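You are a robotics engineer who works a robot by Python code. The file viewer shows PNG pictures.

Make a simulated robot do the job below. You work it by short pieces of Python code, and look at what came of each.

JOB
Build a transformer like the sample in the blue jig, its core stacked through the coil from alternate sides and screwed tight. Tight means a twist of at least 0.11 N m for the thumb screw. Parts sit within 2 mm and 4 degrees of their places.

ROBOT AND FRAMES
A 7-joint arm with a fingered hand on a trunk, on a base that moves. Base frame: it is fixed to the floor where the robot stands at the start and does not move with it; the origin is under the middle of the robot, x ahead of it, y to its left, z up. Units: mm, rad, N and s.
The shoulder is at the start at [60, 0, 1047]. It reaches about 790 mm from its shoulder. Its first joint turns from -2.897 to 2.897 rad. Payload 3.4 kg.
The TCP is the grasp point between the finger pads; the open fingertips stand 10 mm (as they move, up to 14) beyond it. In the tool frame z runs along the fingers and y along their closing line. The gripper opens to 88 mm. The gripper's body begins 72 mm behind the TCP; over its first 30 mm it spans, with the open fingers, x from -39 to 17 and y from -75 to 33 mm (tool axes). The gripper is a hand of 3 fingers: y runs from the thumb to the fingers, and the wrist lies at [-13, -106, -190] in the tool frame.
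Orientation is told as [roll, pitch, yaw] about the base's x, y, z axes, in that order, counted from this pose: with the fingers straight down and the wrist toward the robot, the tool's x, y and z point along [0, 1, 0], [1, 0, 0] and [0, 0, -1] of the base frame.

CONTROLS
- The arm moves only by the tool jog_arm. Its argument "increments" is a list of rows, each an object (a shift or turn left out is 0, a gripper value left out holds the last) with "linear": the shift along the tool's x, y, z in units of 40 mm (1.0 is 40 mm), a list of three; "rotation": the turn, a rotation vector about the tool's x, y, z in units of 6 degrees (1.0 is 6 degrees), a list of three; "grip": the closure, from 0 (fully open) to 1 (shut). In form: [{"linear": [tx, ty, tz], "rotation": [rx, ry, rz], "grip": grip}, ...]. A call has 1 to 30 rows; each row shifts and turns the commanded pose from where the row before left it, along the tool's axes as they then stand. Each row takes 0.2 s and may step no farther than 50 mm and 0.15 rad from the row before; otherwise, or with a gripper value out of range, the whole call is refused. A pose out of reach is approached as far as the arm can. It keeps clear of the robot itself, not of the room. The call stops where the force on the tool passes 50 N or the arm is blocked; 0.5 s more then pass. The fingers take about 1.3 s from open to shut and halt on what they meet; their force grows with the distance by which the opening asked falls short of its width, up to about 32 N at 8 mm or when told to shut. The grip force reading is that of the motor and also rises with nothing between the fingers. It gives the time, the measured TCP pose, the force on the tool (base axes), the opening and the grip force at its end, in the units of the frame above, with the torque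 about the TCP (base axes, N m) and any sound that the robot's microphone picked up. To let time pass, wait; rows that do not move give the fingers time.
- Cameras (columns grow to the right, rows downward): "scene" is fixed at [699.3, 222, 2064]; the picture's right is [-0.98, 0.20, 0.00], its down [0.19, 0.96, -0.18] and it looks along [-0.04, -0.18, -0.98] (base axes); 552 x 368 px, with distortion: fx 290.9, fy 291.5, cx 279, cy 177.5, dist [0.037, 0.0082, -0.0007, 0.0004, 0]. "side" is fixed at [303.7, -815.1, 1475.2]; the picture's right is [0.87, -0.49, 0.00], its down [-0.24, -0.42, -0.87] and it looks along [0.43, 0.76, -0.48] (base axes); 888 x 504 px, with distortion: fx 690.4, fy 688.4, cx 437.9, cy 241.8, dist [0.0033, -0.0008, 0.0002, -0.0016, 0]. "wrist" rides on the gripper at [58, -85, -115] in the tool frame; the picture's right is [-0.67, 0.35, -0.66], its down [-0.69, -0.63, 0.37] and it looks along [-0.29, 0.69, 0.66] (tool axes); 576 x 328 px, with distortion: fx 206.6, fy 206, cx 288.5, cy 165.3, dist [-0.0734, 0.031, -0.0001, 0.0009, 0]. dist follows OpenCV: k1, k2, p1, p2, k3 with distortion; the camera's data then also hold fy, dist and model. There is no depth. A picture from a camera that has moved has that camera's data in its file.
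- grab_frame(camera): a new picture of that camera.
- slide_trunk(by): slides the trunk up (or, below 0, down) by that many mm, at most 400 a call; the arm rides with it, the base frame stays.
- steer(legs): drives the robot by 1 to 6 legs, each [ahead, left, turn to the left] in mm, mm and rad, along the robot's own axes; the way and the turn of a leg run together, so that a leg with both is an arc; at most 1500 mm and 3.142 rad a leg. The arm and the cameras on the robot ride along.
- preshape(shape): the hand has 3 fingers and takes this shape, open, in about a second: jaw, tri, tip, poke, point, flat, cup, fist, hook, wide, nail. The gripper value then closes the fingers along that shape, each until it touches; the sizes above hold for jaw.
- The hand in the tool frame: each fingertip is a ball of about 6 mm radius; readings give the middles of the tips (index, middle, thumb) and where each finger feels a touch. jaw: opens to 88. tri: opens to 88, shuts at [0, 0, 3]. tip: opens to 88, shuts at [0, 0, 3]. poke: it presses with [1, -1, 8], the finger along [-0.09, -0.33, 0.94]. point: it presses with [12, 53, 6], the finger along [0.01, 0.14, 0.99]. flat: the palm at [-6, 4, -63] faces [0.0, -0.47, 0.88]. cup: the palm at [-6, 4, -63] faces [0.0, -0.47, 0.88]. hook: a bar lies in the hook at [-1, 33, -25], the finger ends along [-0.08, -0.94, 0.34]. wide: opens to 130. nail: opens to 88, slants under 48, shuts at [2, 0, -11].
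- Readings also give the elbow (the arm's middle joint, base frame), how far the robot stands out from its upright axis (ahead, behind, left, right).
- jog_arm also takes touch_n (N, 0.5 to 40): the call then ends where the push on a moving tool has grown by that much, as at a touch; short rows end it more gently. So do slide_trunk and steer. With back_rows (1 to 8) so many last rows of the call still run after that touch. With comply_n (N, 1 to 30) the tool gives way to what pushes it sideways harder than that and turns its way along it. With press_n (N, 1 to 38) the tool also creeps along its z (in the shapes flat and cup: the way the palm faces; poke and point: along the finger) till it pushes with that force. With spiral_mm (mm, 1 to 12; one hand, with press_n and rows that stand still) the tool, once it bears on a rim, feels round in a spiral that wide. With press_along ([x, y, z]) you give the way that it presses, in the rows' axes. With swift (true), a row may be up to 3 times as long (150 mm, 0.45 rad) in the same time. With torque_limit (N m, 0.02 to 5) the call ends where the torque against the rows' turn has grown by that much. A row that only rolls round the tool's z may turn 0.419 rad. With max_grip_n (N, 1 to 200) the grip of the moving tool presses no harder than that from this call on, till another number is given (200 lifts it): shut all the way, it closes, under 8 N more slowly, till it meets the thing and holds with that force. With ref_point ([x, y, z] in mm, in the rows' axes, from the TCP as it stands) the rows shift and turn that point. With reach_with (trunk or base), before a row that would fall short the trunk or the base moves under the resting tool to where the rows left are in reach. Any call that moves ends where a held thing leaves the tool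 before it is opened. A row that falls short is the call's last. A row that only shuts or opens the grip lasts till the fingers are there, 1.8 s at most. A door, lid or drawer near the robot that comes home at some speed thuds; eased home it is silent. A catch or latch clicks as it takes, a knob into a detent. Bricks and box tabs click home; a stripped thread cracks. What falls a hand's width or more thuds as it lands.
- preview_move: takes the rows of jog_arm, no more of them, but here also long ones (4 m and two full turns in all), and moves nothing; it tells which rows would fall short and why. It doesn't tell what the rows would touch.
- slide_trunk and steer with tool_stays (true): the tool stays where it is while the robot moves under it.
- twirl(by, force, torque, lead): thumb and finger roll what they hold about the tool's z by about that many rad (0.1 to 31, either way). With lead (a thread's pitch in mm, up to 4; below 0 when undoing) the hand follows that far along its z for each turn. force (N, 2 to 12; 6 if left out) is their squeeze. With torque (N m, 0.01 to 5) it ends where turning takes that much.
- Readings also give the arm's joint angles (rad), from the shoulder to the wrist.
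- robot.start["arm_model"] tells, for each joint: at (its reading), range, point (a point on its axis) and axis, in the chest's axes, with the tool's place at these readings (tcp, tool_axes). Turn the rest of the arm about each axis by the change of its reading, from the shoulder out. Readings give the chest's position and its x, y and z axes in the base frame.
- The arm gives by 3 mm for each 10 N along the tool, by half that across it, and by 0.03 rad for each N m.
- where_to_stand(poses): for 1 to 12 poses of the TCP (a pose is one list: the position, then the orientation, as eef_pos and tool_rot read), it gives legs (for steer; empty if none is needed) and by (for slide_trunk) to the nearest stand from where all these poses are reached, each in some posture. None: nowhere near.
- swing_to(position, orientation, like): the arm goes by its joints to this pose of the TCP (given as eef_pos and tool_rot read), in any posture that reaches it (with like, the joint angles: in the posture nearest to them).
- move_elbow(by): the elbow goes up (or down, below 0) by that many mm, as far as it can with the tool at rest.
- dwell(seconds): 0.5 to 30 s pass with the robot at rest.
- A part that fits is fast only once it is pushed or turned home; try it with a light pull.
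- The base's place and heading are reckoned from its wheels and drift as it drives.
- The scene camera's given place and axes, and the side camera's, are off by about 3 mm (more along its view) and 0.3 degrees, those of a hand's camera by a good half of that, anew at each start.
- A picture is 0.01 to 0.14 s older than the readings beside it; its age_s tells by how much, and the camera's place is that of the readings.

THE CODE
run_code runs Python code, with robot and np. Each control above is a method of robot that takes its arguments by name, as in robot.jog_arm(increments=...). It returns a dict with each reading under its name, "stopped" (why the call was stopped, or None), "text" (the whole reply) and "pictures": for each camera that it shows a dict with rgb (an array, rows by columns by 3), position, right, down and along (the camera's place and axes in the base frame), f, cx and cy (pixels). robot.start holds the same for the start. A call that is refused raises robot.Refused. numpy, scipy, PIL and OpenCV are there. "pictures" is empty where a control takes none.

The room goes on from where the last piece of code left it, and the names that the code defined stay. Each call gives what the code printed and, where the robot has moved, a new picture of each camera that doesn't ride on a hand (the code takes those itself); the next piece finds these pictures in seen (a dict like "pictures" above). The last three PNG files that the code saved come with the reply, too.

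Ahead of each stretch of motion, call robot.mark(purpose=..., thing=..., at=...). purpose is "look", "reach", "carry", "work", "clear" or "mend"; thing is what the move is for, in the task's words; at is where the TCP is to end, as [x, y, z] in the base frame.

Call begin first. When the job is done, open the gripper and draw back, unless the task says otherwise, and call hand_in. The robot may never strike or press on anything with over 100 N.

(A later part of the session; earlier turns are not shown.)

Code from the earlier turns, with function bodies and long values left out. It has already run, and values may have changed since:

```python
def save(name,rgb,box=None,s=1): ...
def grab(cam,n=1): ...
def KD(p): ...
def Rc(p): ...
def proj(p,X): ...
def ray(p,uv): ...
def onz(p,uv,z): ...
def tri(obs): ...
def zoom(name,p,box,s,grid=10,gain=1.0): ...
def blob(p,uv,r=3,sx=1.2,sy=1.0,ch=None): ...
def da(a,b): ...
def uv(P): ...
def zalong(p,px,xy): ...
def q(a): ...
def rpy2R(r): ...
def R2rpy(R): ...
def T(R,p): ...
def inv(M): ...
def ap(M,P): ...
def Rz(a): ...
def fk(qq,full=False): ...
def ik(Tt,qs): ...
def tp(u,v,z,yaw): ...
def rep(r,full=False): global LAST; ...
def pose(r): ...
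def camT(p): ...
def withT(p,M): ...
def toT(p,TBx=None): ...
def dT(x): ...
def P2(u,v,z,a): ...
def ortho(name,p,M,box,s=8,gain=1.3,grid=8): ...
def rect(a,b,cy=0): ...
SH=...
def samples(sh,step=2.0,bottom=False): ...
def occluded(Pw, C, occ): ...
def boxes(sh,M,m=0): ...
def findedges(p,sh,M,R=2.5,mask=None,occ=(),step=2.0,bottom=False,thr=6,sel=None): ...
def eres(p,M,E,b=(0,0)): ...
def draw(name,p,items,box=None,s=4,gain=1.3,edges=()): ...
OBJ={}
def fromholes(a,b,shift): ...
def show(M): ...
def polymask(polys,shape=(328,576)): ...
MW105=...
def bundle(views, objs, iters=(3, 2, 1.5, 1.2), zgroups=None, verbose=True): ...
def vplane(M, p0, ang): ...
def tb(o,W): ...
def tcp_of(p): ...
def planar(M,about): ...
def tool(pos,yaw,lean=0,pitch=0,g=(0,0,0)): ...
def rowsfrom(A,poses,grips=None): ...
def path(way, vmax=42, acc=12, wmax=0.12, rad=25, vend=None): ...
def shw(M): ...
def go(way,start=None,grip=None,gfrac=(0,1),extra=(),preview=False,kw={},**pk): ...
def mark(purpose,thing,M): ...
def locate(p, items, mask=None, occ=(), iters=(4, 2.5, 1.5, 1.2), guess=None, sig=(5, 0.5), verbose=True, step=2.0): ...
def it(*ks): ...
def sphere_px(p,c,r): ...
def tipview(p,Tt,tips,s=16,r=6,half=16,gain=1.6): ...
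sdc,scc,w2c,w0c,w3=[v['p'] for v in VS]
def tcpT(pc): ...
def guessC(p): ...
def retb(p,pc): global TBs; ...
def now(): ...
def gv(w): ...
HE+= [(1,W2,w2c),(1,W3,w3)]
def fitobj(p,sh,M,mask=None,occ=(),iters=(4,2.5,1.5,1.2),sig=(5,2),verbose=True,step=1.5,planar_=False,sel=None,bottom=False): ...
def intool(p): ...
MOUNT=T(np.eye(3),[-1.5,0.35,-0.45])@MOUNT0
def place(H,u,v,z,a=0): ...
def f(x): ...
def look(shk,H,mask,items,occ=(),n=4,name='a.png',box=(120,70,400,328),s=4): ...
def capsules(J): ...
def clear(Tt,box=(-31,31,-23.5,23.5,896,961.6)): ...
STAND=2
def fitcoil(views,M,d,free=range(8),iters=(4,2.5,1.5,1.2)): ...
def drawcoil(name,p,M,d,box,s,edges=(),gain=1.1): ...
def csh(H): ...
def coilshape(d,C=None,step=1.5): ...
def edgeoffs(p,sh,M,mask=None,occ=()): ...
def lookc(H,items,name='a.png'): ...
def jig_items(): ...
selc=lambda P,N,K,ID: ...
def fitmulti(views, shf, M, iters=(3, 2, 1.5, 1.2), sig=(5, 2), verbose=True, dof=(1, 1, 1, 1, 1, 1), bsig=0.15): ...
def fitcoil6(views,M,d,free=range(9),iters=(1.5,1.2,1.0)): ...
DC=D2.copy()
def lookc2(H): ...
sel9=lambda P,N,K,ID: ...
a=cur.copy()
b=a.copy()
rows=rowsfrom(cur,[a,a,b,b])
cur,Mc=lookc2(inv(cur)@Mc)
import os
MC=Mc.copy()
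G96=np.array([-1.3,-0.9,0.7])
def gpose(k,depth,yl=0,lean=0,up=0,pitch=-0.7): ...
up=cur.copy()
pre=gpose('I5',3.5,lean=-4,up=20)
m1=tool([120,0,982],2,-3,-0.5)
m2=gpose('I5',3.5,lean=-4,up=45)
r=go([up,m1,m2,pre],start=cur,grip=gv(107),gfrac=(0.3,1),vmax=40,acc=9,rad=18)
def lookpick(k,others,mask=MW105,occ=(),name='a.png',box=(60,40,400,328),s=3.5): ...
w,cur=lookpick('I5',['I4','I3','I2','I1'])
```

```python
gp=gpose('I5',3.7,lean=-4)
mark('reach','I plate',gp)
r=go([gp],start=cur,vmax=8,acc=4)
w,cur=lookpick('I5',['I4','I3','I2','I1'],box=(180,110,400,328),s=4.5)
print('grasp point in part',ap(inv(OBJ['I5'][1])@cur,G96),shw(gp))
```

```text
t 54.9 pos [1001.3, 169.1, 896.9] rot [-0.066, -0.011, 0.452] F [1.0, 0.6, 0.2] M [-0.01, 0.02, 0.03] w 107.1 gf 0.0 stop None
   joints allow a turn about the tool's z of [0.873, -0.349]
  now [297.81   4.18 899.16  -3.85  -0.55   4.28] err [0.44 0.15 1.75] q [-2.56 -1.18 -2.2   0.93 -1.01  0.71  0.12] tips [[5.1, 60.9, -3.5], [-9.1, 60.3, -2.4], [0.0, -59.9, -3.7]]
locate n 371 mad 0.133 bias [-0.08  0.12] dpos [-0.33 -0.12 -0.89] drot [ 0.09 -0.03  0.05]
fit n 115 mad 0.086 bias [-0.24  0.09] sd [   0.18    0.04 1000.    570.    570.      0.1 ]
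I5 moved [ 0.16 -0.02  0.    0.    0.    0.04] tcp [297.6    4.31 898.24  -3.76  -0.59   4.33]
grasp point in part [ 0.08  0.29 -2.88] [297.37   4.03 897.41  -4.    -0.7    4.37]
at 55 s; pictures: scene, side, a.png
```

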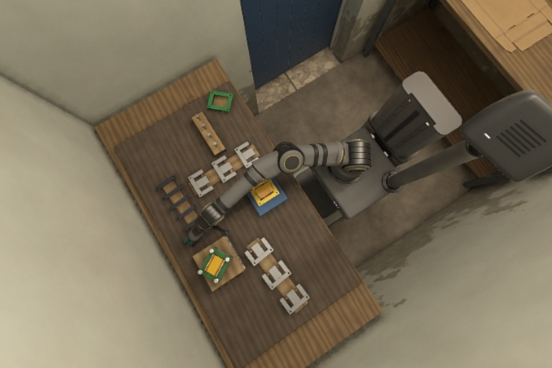

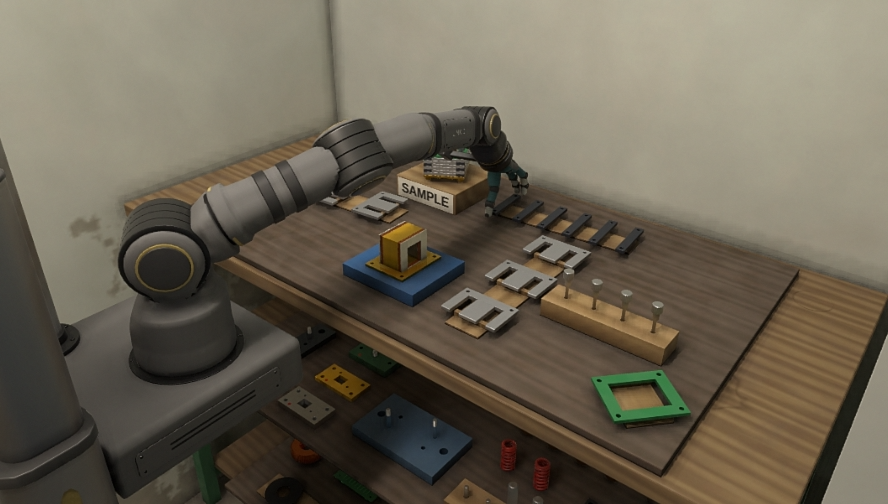

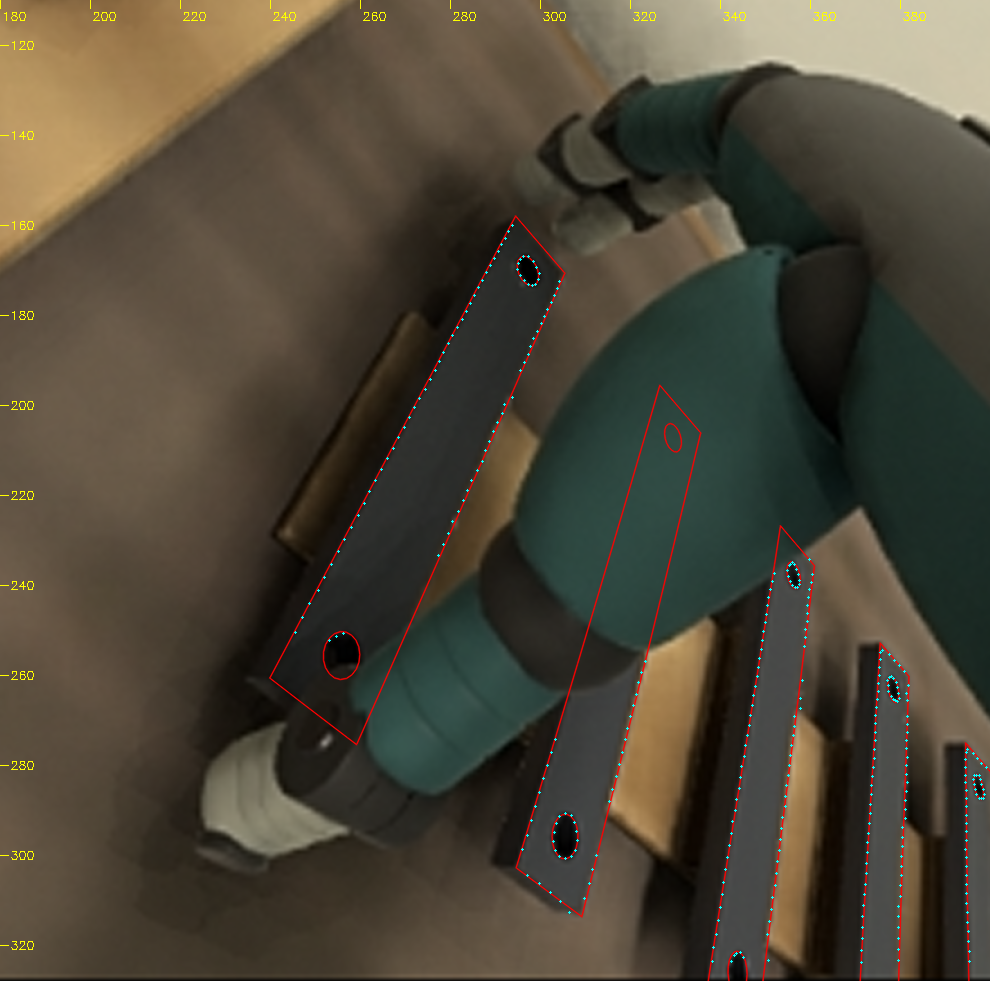

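```python
a=cur.copy(); a[2,3]-=0.7
r=robot.jog_arm(increments=rowsfrom(cur,[a])+[{'grip':gv(86)}],max_grip_n=4); rep(r); print(r['fingertips'])
MWI=polymask([[(285,152),(297,141),(320,126),(350,120),(400,130),(462,176),(500,155),(576,128),(576,328),(415,328),(415,295),(368,226),(322,254),(282,281),(270,293),(240,292),(226,284),(227,266),(239,258),(253,247),(263,242),(279,234),(291,221),(291,212),(301,194),(315,179),(308,174),(298,163),(292,160)]])
W=grab('wrist',6)
w,Es=locate(W,it('I4','I3','I2','I1'),MWI,guess=guessC(W),sig=(0.8,0.1)); cur=retb(W,w)
M,E=fitobj(w,SH['I'],OBJ['I5'][1],MWI,sig=(1.5,1.5)); print(show(inv(OBJ['I5'][1])@M),shw(cur))
Hi=inv(cur)@M; print(show(Hi)); print(ap(inv(Hi),r['touch']),ap(inv(Hi),r['fingertips']))
draw('a.png',w,[(SH['I'],M)],(200,120,360,310),5.5,gain=2,edges=[E])
```

```text
t 56.5 pos [1000.9, 169.0, 896.8] rot [-0.066, -0.011, 0.452] F [-0.5, -0.4, 0.5] M [-0.01, -0.02, 0.01] w 93.4 gf 3.9 stop None
   touch [[4.5, 48.2, -2.7], [-8.6, 48.4, 0.9], [0.2, -47.8, -2.9]]
   joints allow a turn about the tool's z of [0.873, -0.349]
[[5.5, 52.9, -0.3], [-8.6, 52.6, 1.7], [0.1, -54.4, 0.3]]
locate n 286 mad 0.116 bias [-0.04  0.11] dpos [-0.24 -0.19 -0.01] drot [ 0.1  -0.03 -0.  ]
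fit n 98 mad 0.079 bias [-0.06  0.  ] sd [1.14 0.59 0.94 1.3  0.95 0.62]
[ 0.48 -0.1  -0.13  1.6   0.02 -0.9 ] [297.06   4.39 898.13  -3.77  -0.54   4.34]
[  -2.      0.06   -2.11 -174.64   -0.61   90.79]
[[ 48.04   7.23   0.43]
 [ 48.46  -6.14  -1.93]
 [-47.89   1.55   0.13]] [[ 52.75   8.07  -2.01]
 [ 52.67  -6.15  -2.68]
 [-54.45   1.06  -3.11]]
at 56 s; pictures: scene, side, a.png
```

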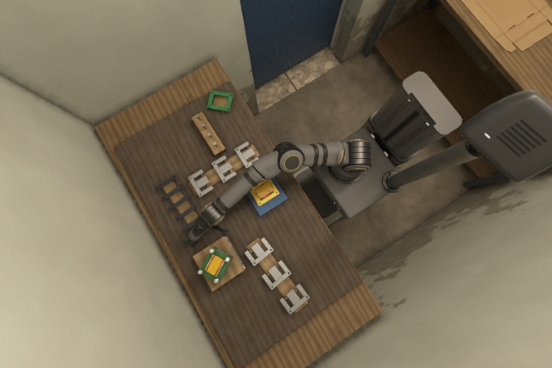

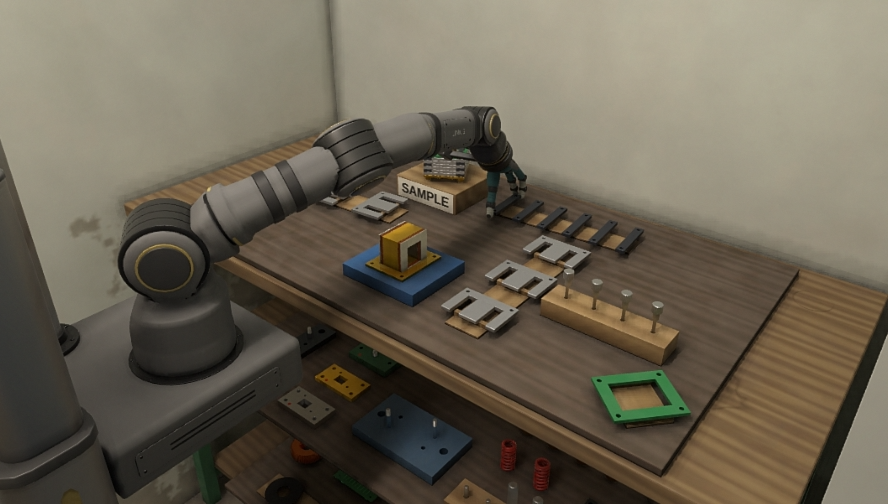

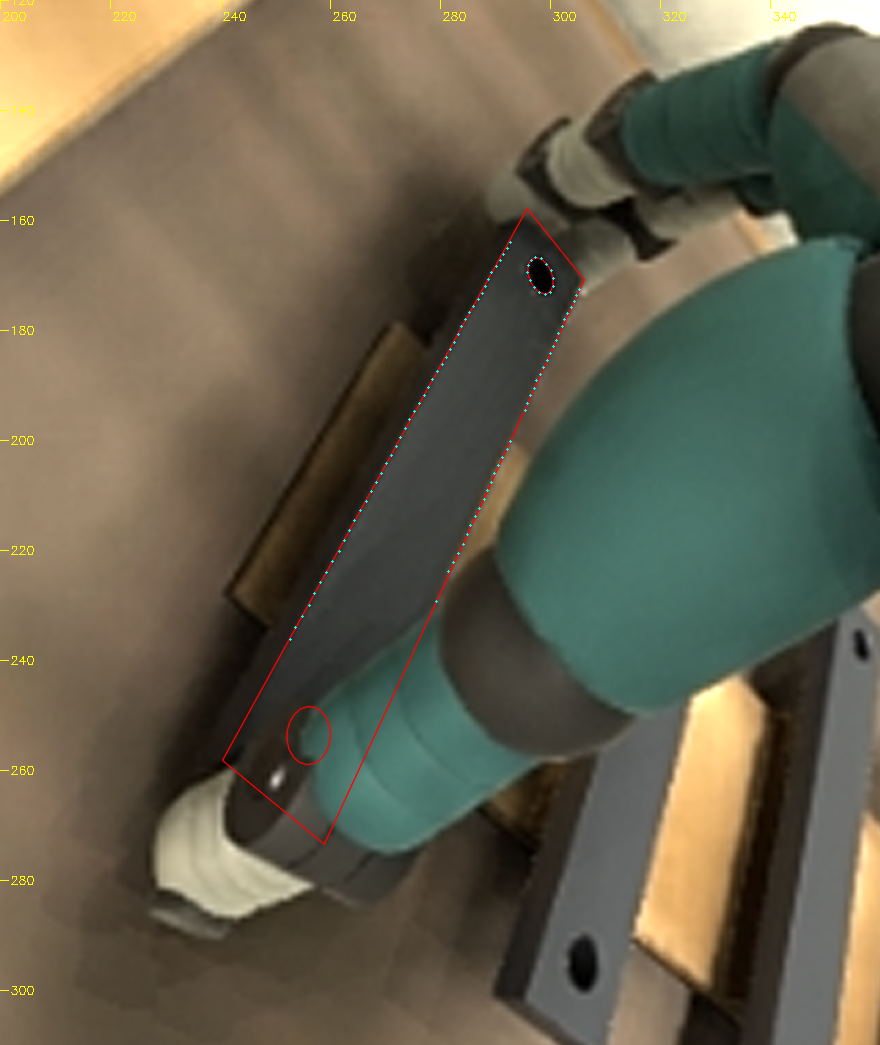

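```python
Hi=inv(cur)@OBJ['I5'][1]@T(np.eye(3),[0.5,0,0]); print(show(Hi))
YC=np.array([-0.44,0.32])
pre=place(Hi,YC[0],YC[1]+33,920.5)
up=cur.copy(); up[2,3]+=22
m1=place(Hi,150,15,940,2); m2=place(Hi,0,48,934)
go([up,m1,m2,pre],start=cur,vmax=28,acc=5,rad=14,preview=True)
mark('carry','I plate',pre)
r=go([up,m1,m2,pre],start=cur,vmax=28,acc=5,rad=14)
COCC=boxes(coilshape(DC),MC,0.8)
W=grab('wrist',6); S=withT(grab('side',6),camT(sdc))
g=withT(W,guessC(W))
w,Es=locate(W,it('J','Y','A0','A1','A2','I4','I3'),MWI,occ=COCC+boxes(SH['I'],tcpT(g)@Hi,3),guess=guessC(W)); HE.append((STAND,W,w)); cur=retb(W,w)
M,E=fitobj(w,SH['I'],cur@Hi,MWI,sig=(1.5,1.5)); print(show(M),shw(cur),show(inv(cur)@M))
draw('a.png',w,[(SH['I'],M)]+it('J','Y'),(150,100,400,328),4.5,gain=1.6,edges=[E]+Es)
draw('b.png',S,[(SH['I'],M)],(345,195,450,290),10,gain=2)
```

```text
[  -1.91    0.07   -2.25 -176.23   -0.53   89.89]
18 every row is in reach
fingertips at the last pose, as now bent (base frame): [[760.0, 112.0, 916.0], [765.0, 99.0, 916.0], [662.0, 68.0, 914.0]]
t 58.7 pos [906.7, 141.5, 931.2] rot [-0.073, -0.021, 0.429] F [-0.2, 0.6, 0.4] M [-0.01, 0.0, -0.02] w 82.3 gf 4.2 stop stopped in row 9: the held thing left the tool; the commanded pose is now the measured one
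   joints allow a turn about the tool's z of [1.396, -1.396]
   stopped in row 9 the held thing left the tool; the commanded pose is now the measured one
  now [197.92  11.64 931.81  -4.08  -1.05   2.99] err [198.41 -23.44  13.67] q [-2.21 -0.79 -2.11  1.62 -1.1   0.55  0.46] tips [[4.6, 46.0, 3.4], [-9.3, 48.6, 3.2], [-0.5, -46.5, 2.4]]
code11:53: RuntimeWarning: invalid value encountered in cast
  ai=np.clip(np.round(a).astype(int),0,[Ww-1,Hh-1]); ok&=~mask[ai[:,1],ai[:,0]]
locate n 151 mad 0.081 bias [0.15 0.02] dpos [-0.18  1.36 -0.83] drot [-0.14 -0.52 -0.03]
fit n 38 mad 0.569 bias [ 0.15 -0.11] sd [1.95 0.82 1.7  2.41 1.36 0.63]
[195.15  10.15 935.7   -6.19  -0.76   1.71] [198.69  12.69 931.93  -4.24  -1.55   2.96] [ -2.63  -3.56  -3.68 178.02  -0.88  91.19]
at 59 s; pictures: scene, side, a.png, b.png
```

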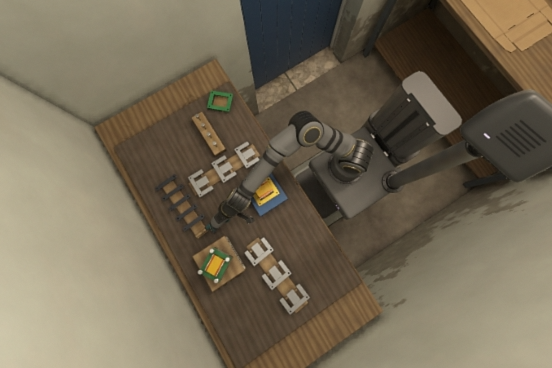

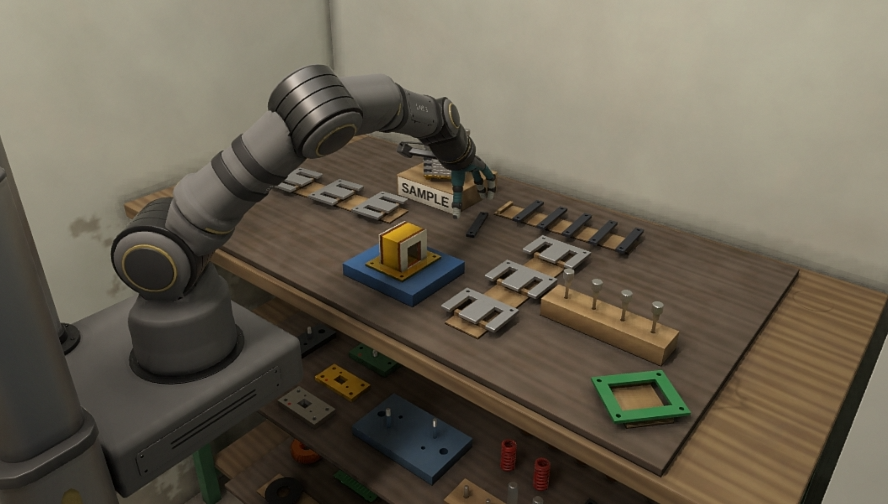

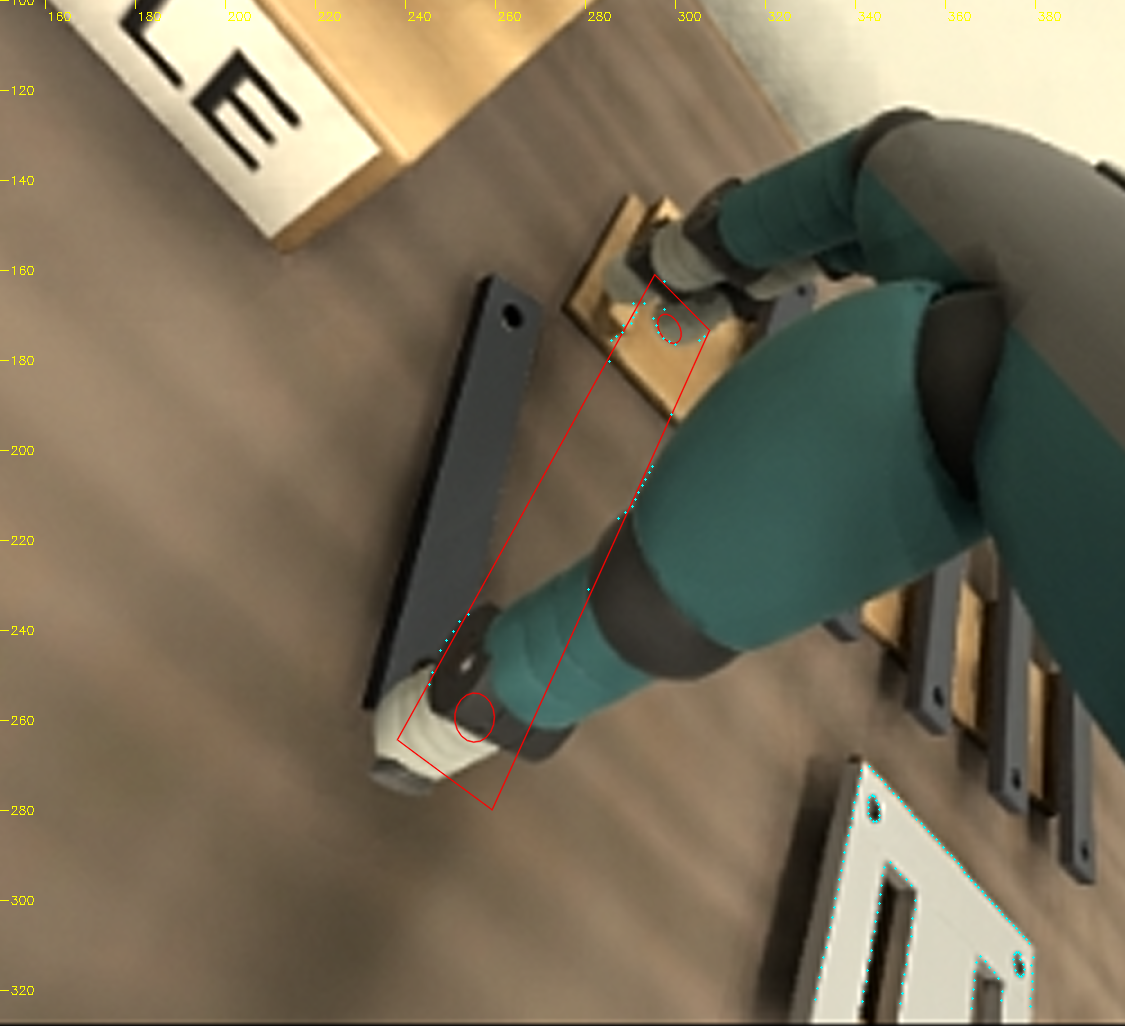

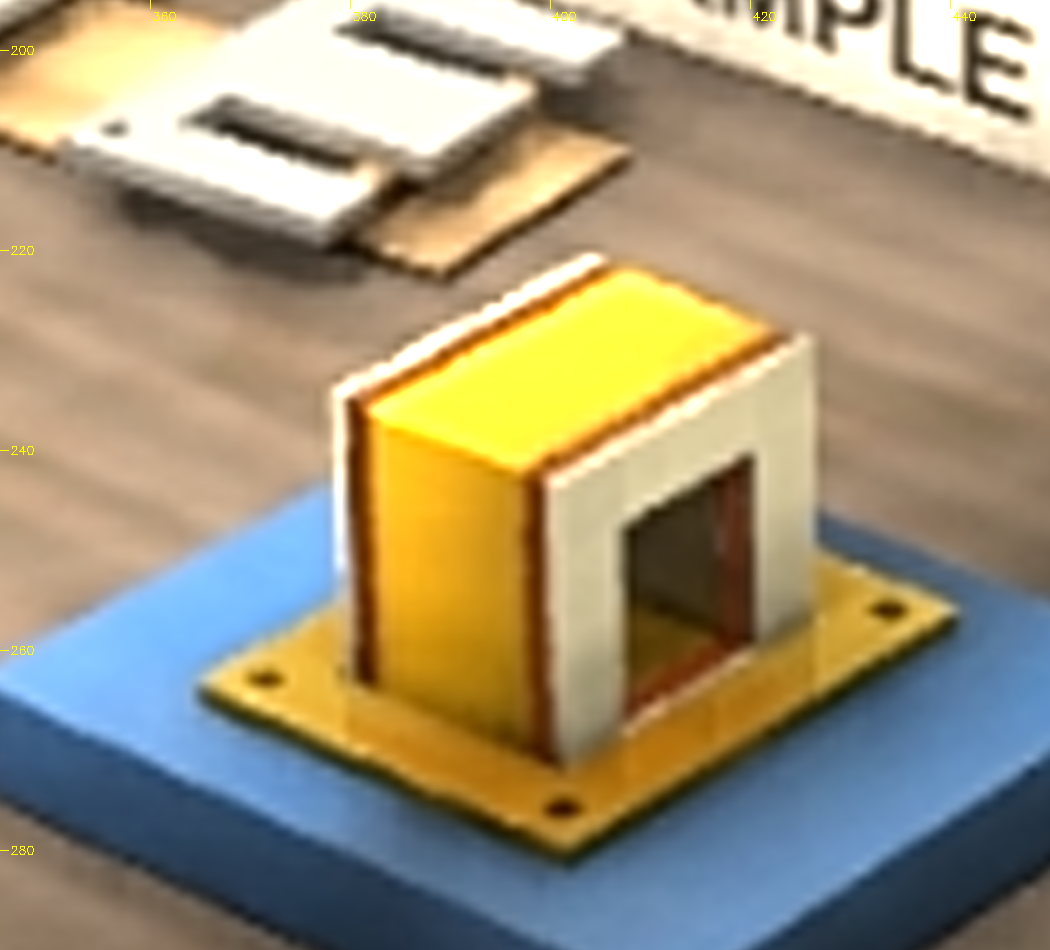

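```python
HE.pop()
MW82=polymask([[(282,165),(295,146),(320,130),(350,120),(400,130),(462,176),(500,155),(576,128),(576,328),(415,328),(415,295),(368,226),(318,250),(282,267),(268,272),(246,279),(230,274),(231,256),(253,233),(278,224),(290,201),(308,184),(295,180),(284,174)]])
w,Es=locate(W,it('A2','A1','I3','I2','I1','I4'),MW82,guess=guessC(W),sig=(2,0.15)); cur=retb(W,w); print(shw(cur))
a=onz(w,[(263.8,170),(244,249)],889.4); print(a)
d=a[0]-a[1]; M=T(Rz(np.arctan2(d[1],d[0])),a.mean(0))
SC2=withT(grab('scene',6),camT(scc))
M,Es=fitmulti([(w,MW82,(),1,None),(S,None,(),1,None)],SH['I'],M,iters=(4,3,2,1.2)); print(show(M))
OBJ['I5']=('I',P2(*show(M)[:3],show(M)[5]))
draw('a.png',w,[(SH['I'],M)],(200,140,330,280),6,gain=1.6,edges=[Es[0]])
draw('b.png',S,[(SH['I'],M)],(440,180,530,250),10,gain=2,edges=[Es[1]])
for k in ['I4','I3']: 
    M,Es=fitmulti([(S,None,(),1,None)],SH['I'],OBJ[k][1],dof=(1,1,0,0,0,1),iters=(2,1.2)); print(k,show(inv(OBJ[k][1])@M))
MC,Es=fitmulti([(S,None,(),1,sel9)],lambda C:coilshape(DC,C),P2(-0.26,-0.2,960.9,0.28),dof=(1,1,0,0,0,1),iters=(2,1.2)); print(show(MC))
```

```text
locate n 287 mad 0.118 bias [0.04 0.03] dpos [ 0.62 -0.16 -0.41] drot [-0.14  0.01 -0.  ]
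[199.28  12.26 931.66  -4.22  -1.03   2.96]
[[250.48  21.97 889.4 ]
 [175.92  -5.11 889.4 ]]
fitmulti [(79, 0.079), (154, 0.094)] bias [-0.11  0.17 -0.09  0.01]
[213.5    7.86 888.87  -1.07   0.2   20.07]
fitmulti [(161, 0.061)] bias [-0.09 -0.02]
I4 [ 0.05  0.1   0.    0.    0.   -0.04]
fitmulti [(159, 0.051)] bias [-0.12  0.04]
I3 [0.07 0.11 0.   0.   0.   0.02]
fitmulti [(309, 0.155)] bias [0.03 0.  ]
[ -0.01  -0.08 960.9    0.     0.    -0.12]
at 59 s; pictures: a.png, b.png
```

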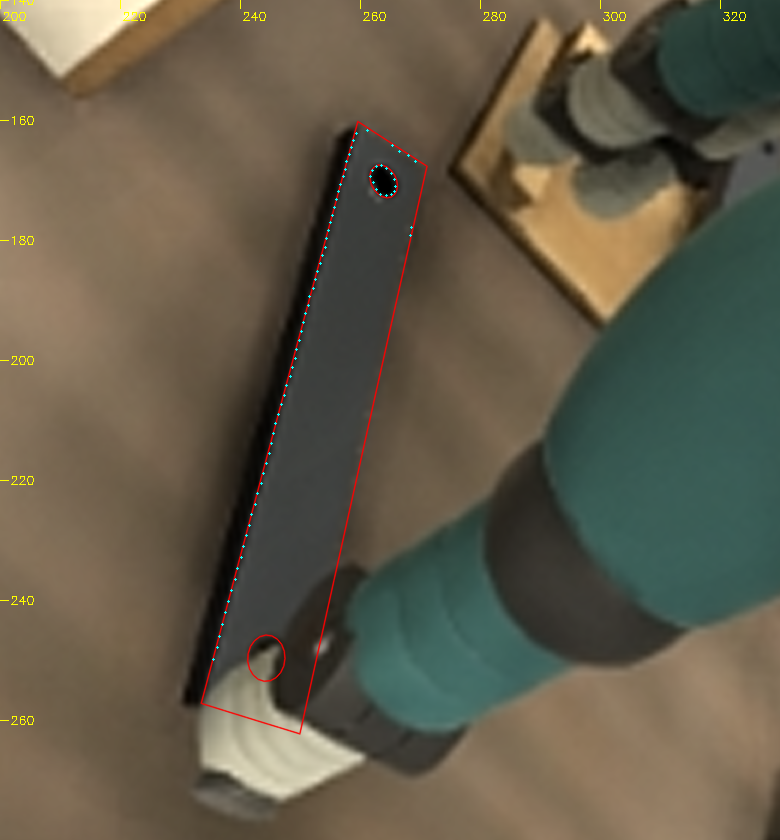

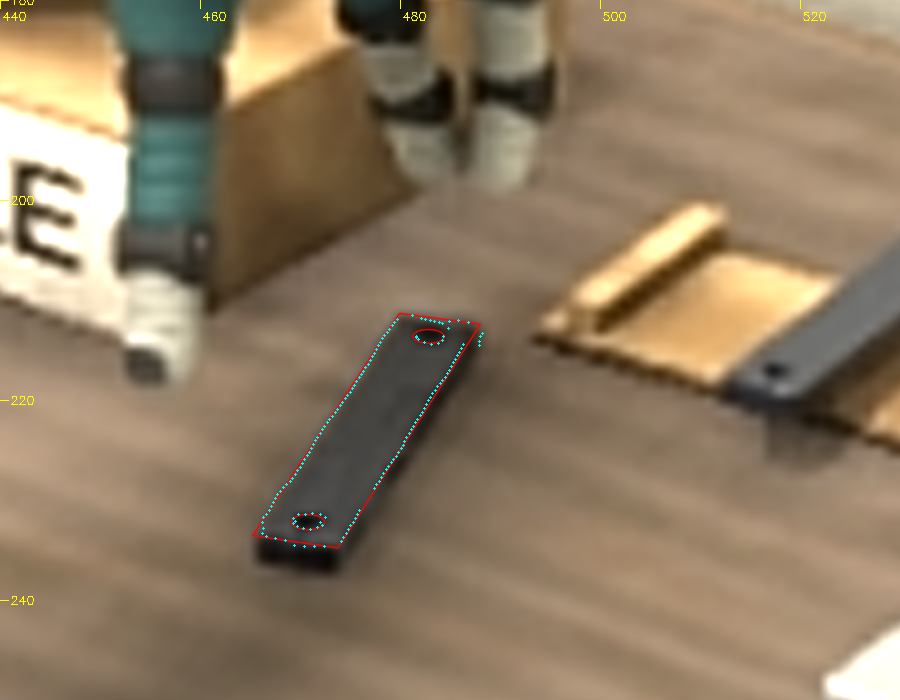

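```python
Mi=OBJ['I5'][1]; ai=show(Mi)[5]
GN=np.array([1.5,0,0.])
pre=tool(ap(Mi,[-39,0,24]),ai-90,15,0,GN)
go([pre],start=cur,preview=True)
mark('mend','I plate',pre)
r=robot.preshape(shape='nail'); rep(r); print(r['fingertips'])
r=go([pre],start=cur,grip=1-30/88,vmax=30,acc=8,wmax=0.14)
Wn=grab('wrist',6); Sn=withT(grab('side',8),camT(sdc))
zoom('a.png',Wn,(140,80,420,328),4,gain=1.7)
c=proj(Sn,now()[:3,3])[0]; zoom('b.png',Sn,(int(c[0])-55,int(c[1])-65,int(c[0])+45,int(c[1])+35),10,gain=1.8)
```

```text
14 every row is in reach
fingertips at the last pose, as now bent (base frame): [[926.0, 84.0, 910.0], [918.0, 73.0, 906.0], [861.0, 149.0, 908.0]]
t 59.6 pos [907.1, 141.4, 931.0] rot [-0.073, -0.022, 0.429] F [0.3, -0.8, 0.6] M [0.0, -0.02, 0.0] w 77.0 gf 0.1 stop None
[[1.4, 48.4, 1.6], [-7.4, -3.1, -37.4], [-0.3, -49.8, 1.3]]
t 62.8 pos [891.2, 114.3, 911.6] rot [0.264, 0.0, -0.847] F [-0.7, -0.3, -0.3] M [0.0, -0.01, 0.01] w 30.5 gf 0.0 stop None
   joints allow a turn about the tool's z of [1.571, -2.793]
  now [177.08  -3.96 911.9   15.03   0.16 -69.97] err [ 1.58  2.07 -0.58] q [-2.34 -0.79 -2.14  1.72 -1.54  1.05  2.16] tips [[1.5, 21.6, -11.1], [-8.1, -2.9, -38.5], [0.8, -22.1, -11.4]]
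at 63 s; pictures: scene, side, a.png, b.png
```

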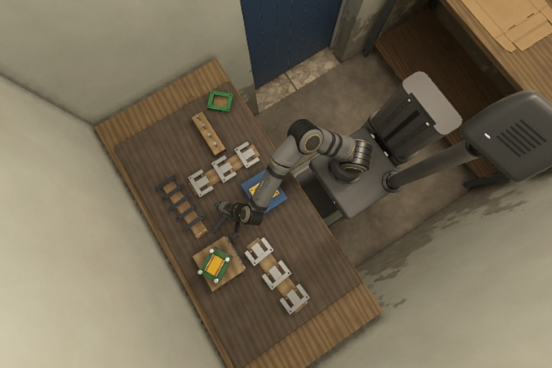

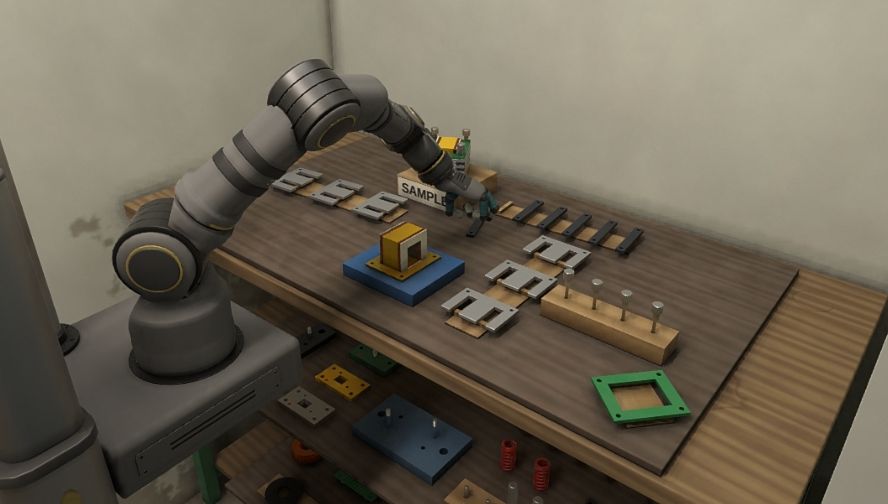

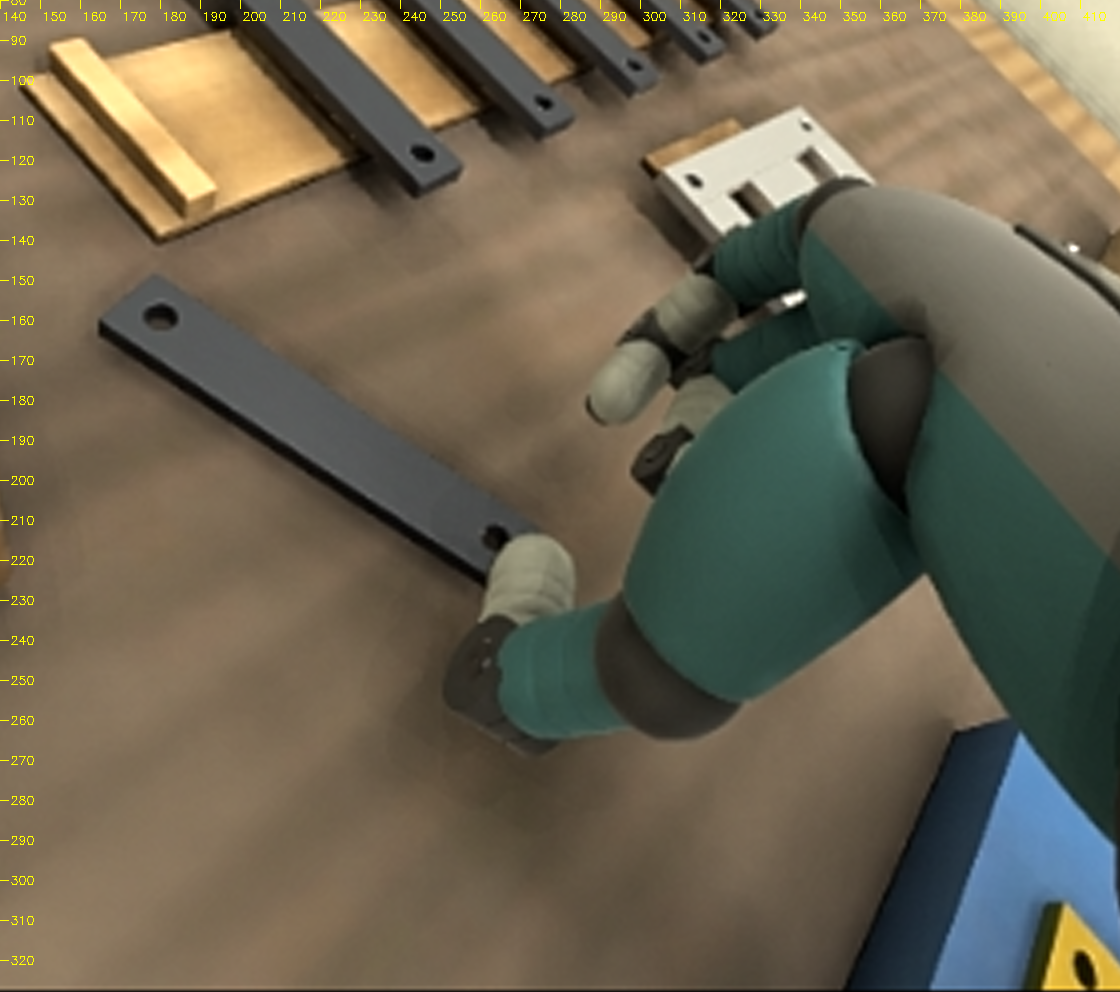

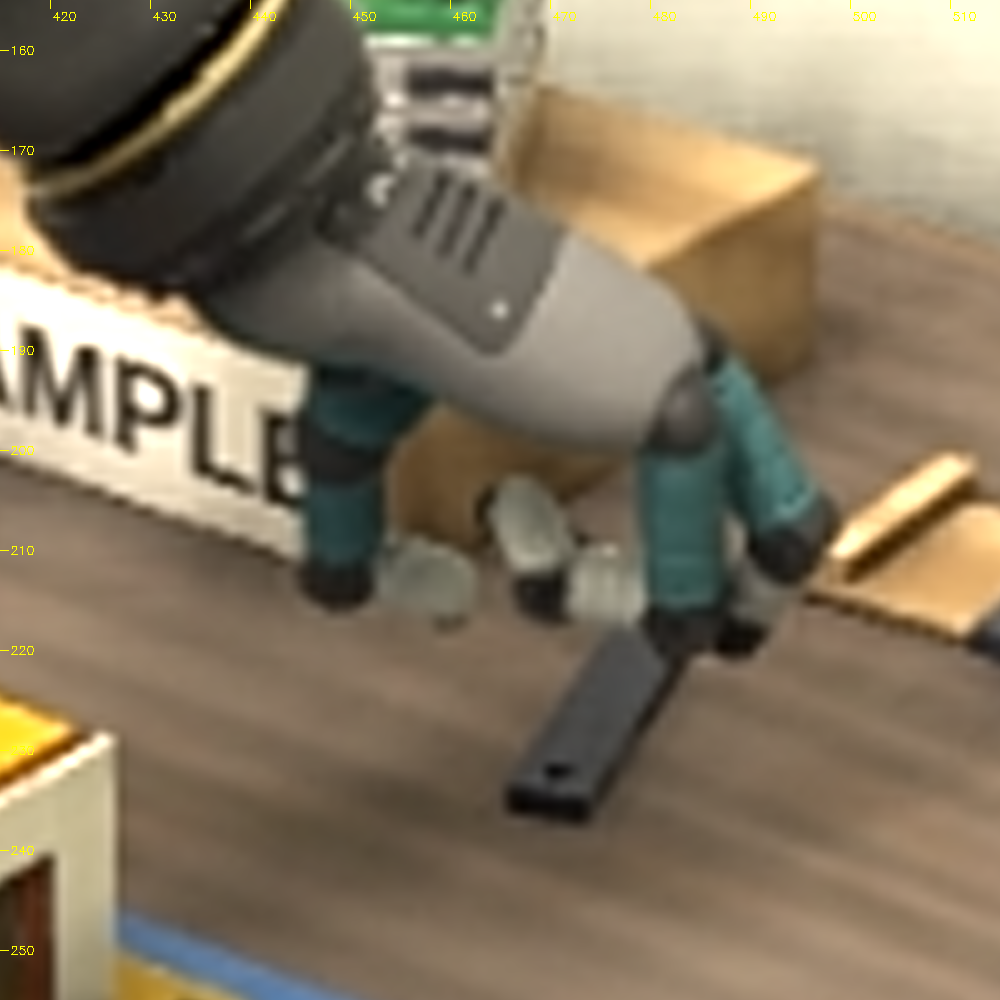

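```python
MWN=polymask([[(284,181),(293,160),(318,138),(345,122),(400,130),(462,176),(500,155),(576,128),(576,328),(415,328),(415,295),(372,226),(324,258),(305,267),(290,265),(273,271),(249,258),(249,243),(259,228),(264,214),(280,212),(286,228),(293,224),(300,206),(295,196),(300,187)]])
w,Es=locate(Wn,it('I5','I4','I3','I2','I1','A2'),MWN,guess=guessC(Wn),iters=(6,4,2.5,1.5,1.2)); HE.append((STAND,Wn,w)); cur=retb(Wn,w); print(shw(cur))
M,Es=fitmulti([(w,MWN,(),1,None)],SH['I'],OBJ['I5'][1],dof=(1,1,0,0,0,1),iters=(2,1.2)); print(show(M)); OBJ['I5']=('I',M); Mi=M; ai=show(M)[5]
GN=np.array([1.2,-0.2,-9.])
ZM=883.1
p=ap(Mi,[-39.5,0,0]); p[2]=ZM+4.5+4
a=tool(p,ai-90,15,0,GN); b=a.copy(); b[2,3]-=7
mark('mend','I plate',b)
rows=rowsfrom(cur,path([cur,a],vmax=9,acc=5)+path([a,b],vmax=1.2,acc=1.2))
r=robot.jog_arm(increments=rows,touch_n=2.5); rep(r); print(r['fingertips'])
W=grab('wrist',4)
w,Es=locate(W,it('I5','I4','I3','I2','I1','A2'),MWN,guess=guessC(W)); HE.append((STAND,W,w)); cur=retb(W,w); print(shw(cur),'tips',ap(inv(Mi)@cur,r['fingertips']))
draw('a.png',w,it('I5'),(140,100,360,300),5,gain=1.7,edges=Es)
```

```text
locate n 674 mad 0.088 bias [-0.    0.11] dpos [-1.82 -2.29  1.18] drot [ 0.02  0.06 -0.04]
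[175.07  -6.19 913.03  14.98   0.2  -70.01]
fitmulti [(87, 0.038)] bias [-0.08 -0.02]
[213.52   7.99 888.87   0.     0.    20.1 ]
t 65.9 pos [892.1, 116.8, 878.1] rot [0.264, 0.001, -0.845] F [-0.5, 0.1, 0.6] M [0.01, 0.0, -0.02] w 30.5 gf 0.1 stop stopped in row 11: the force on the tool changed by as much as was asked; the commanded pose now lies on the row's line, as far along as the tool got
   touch [None, None, [-1.4, -17.2, -5.4]]
   joints allow a turn about the tool's z of [1.571, -2.793]
   stopped in row 11 the force on the tool changed by as much as was asked; the commanded pose now lies on the row's line, as far along as the tool got
[[1.5, 21.6, -11.1], [-8.1, -2.9, -38.5], [0.9, -22.5, -12.2]]
locate n 784 mad 0.103 bias [0.01 0.05] dpos [0.26 2.21 1.48] drot [0.07 0.12 0.07]
[176.76  -5.12 878.92  14.94   0.25 -69.93] tips [[-40.44 -21.33   1.07]
 [-56.77   3.08  25.18]
 [-41.29  22.77   2.17]]
at 66 s; pictures: scene, side, a.png
```

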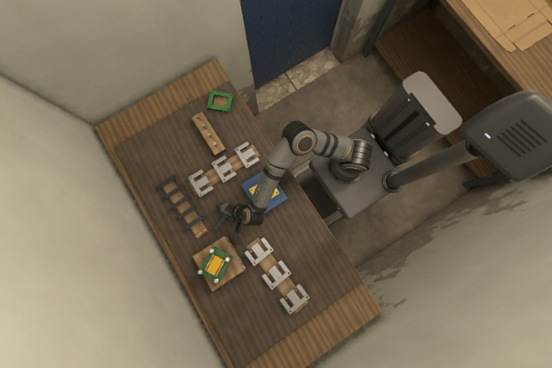

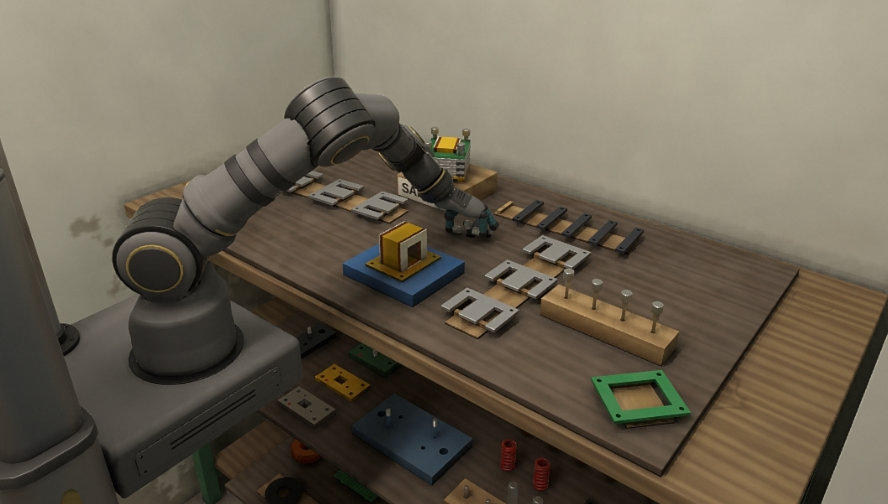

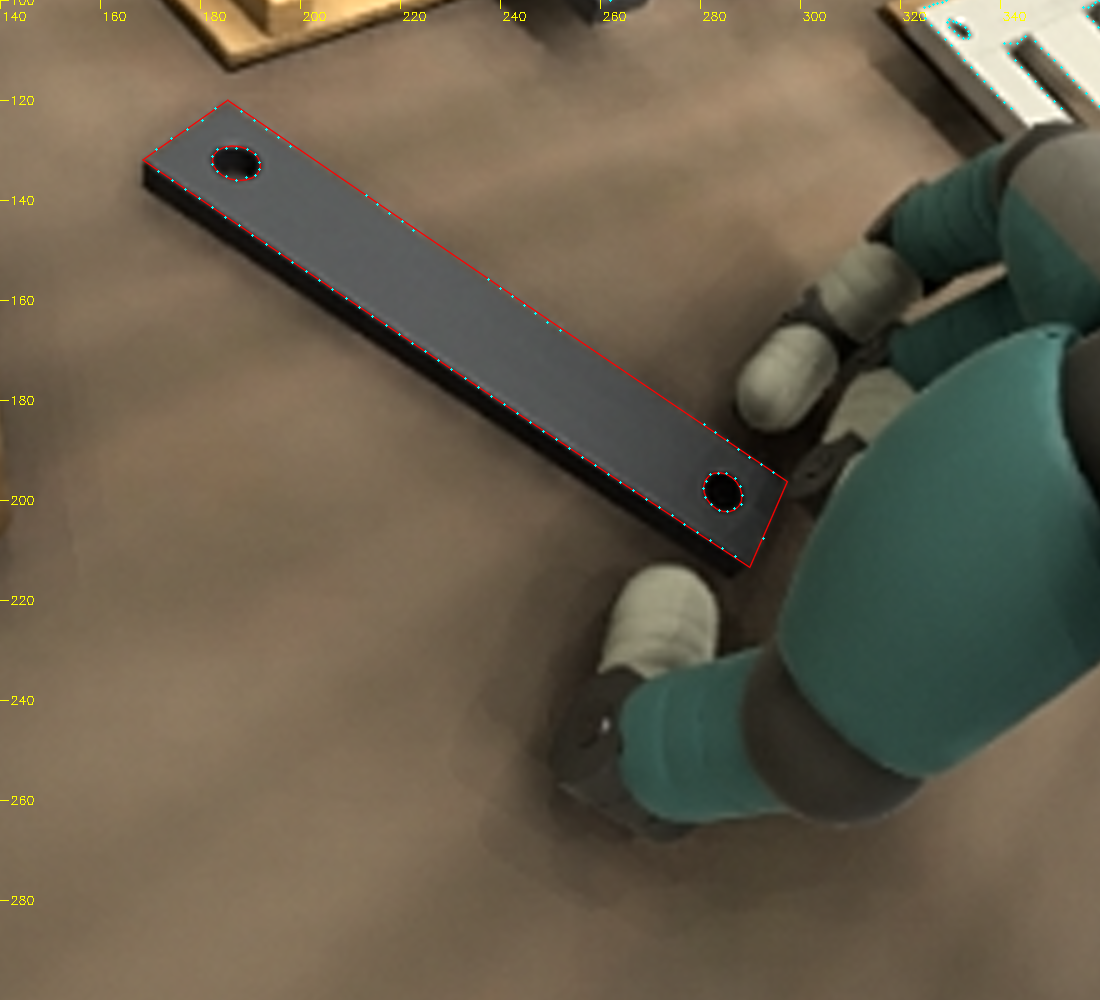

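```python
dn=(cur[:3,:3].T@[0,0,-1.]).tolist()
r=robot.jog_arm(increments=[{},{},{'grip':1.0},{}],max_grip_n=7,press_n=3,press_along=dn); rep(r); print(r['fingertips'])
W=grab('wrist',4)
w,Es=locate(W,it('I4','I3','I2','I1','A2'),MWN,guess=cur@MOUNT,sig=(2,0.3)); cur=retb(W,w); print(shw(cur))
MWN2=polymask([[(280,188),(293,160),(318,138),(345,122),(400,130),(462,176),(500,155),(576,128),(576,328),(415,328),(415,295),(372,226),(324,258),(305,267),(290,265),(273,265),(253,250),(253,235),(262,218),(268,206),(284,204),(290,220),(293,224),(300,206),(295,196),(290,194)]])
M,E=fitobj(w,SH['I'],Mi,MWN2); print(show(inv(Mi)@M)); Hi=inv(cur)@M
print([None if t is None else ap(inv(Hi),t) for t in r['touch']],ap(inv(Hi),r['fingertips']))
draw('a.png',w,[(SH['I'],M)],(140,100,360,300),5,gain=1.7,edges=[E])
```

```text
t 68.1 pos [892.1, 116.3, 877.6] rot [0.264, -0.001, -0.845] F [-0.6, 0.9, 2.5] M [0.03, 0.01, -0.01] w 12.6 gf 7.0 stop None
   mean force [-0.58, 0.67, 2.32]
   touch [[1.0, 5.8, -7.8], None, [0.5, -9.6, -8.9]]
   joints allow a turn about the tool's z of [1.571, -2.793]
[[1.7, 10.0, -11.3], [-7.9, -2.3, -42.3], [2.6, -14.0, -12.1]]
locate n 686 mad 0.111 bias [0.   0.05] dpos [-0.33 -0.2  -0.37] drot [ 0.02 -0.03 -0.  ]
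[176.48  -5.27 878.52  14.97   0.26 -69.93]
fit n 107 mad 0.057 bias [-0.03  0.01] sd [0.21 0.28 0.4  0.81 0.9  0.62]
[ 0.05  1.86  0.51  0.75  0.25 -1.29]
[array([-40.25,  -8.38,  -3.15]), None, array([-41.36,   7.01,  -2.36])] [[-40.4  -12.55   0.44]
 [-58.06  -0.4   27.73]
 [-40.27  11.46   1.24]]
at 68 s; pictures: scene, side, a.png
```

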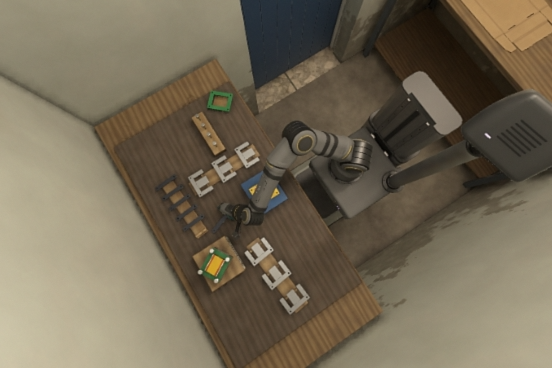

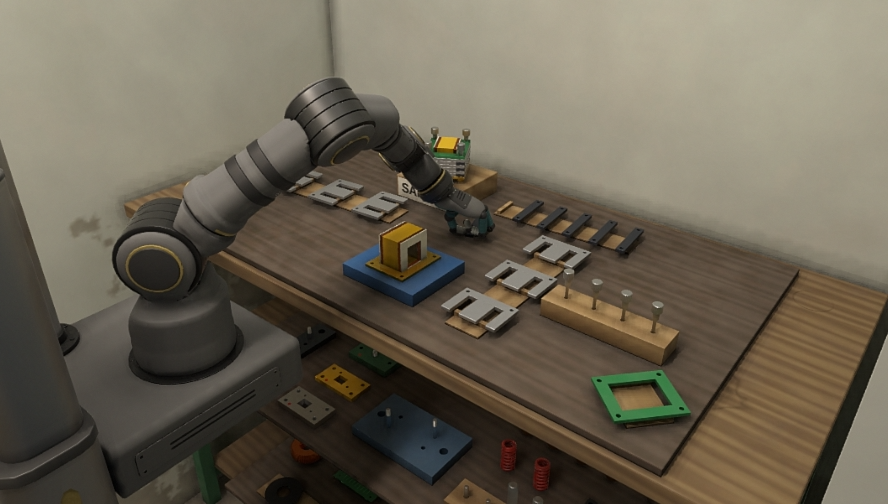

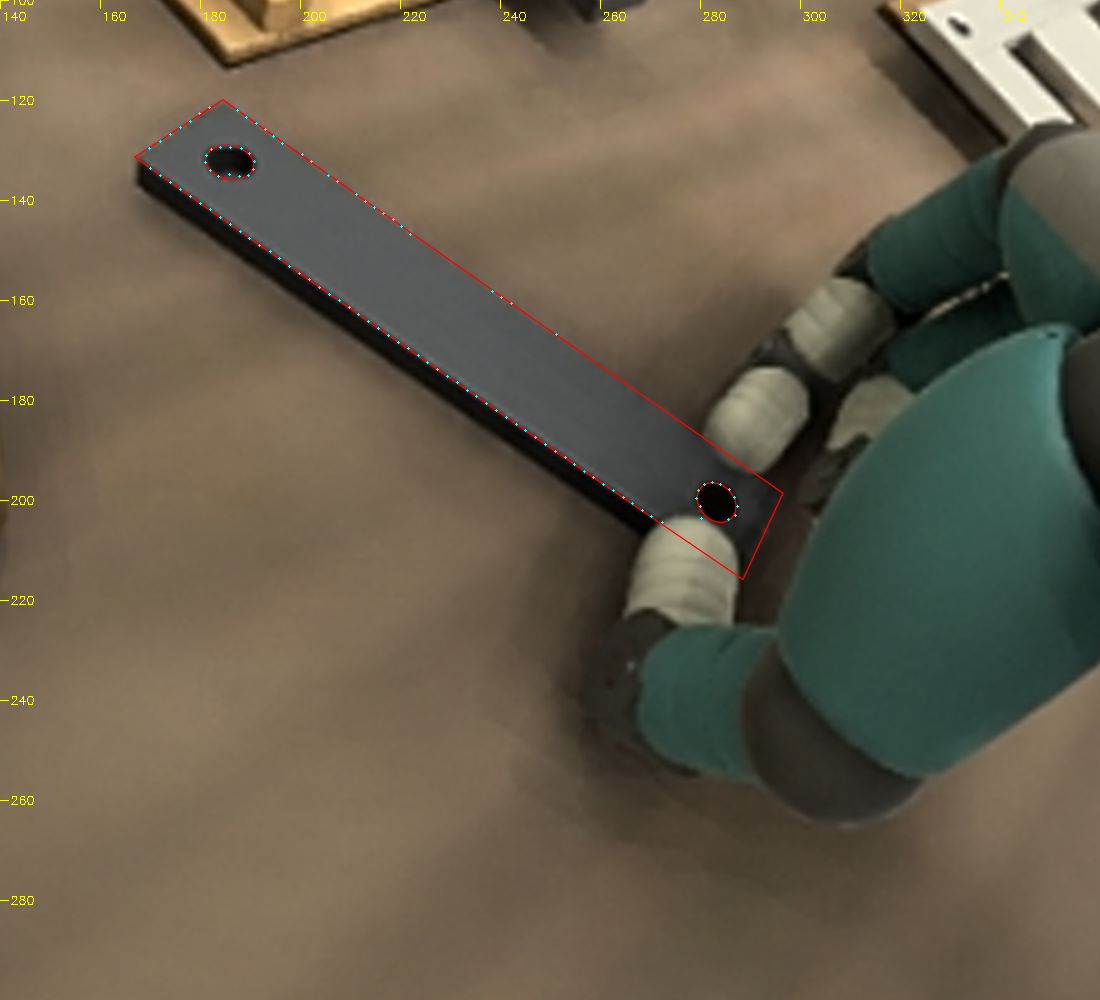

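```python
a=cur.copy(); a[2,3]+=7
mark('mend','I plate',a)
r=robot.jog_arm(increments=rowsfrom(cur,path([cur,a],vmax=3,acc=2))+[{},{}]); rep(r); print(r['fingertips'])
W=grab('wrist',4)
w,Es=locate(W,it('I4','I3','I2','I1','A2'),MWN,guess=a@MOUNT,sig=(2,0.3)); cur=retb(W,w); print(shw(cur))
best=None
M,E=fitobj(w,SH['I'],cur@Hi,MWN2,iters=(8,5,3,1.5),sig=(5,10)); print(show(M),show(inv(Hi)@inv(cur)@M))
draw('a.png',w,[(SH['I'],M)],(140,100,360,300),5,gain=1.7,edges=[E])
```

```text
t 69.5 pos [894.1, 117.1, 884.0] rot [0.262, -0.001, -0.845] F [-0.1, 0.4, 0.6] M [0.03, 0.0, -0.02] w 11.4 gf 3.0 stop None
   mean force [0.09, 0.06, -0.37]
   touch [[2.7, 6.4, -9.1], None, [2.0, -10.0, -10.4]]
   joints allow a turn about the tool's z of [1.571, -2.793]
[[1.5, 9.6, -10.6], [-6.9, -3.0, -45.3], [2.6, -14.0, -12.1]]
locate n 664 mad 0.117 bias [0.02 0.06] dpos [ 0.55 -0.11 -0.91] drot [-0.    0.07 -0.02]
[176.86  -5.39 884.6   14.91   0.28 -69.95]
fit n 108 mad 0.067 bias [-0.08  0.05] sd [0.2  0.3  0.45 1.01 0.85 0.59]
[213.25   9.52 891.56   1.05   2.26  19.67] [-0.08 -0.13 -3.86  0.27  1.96  0.85]
at 70 s; pictures: scene, side, a.png
```

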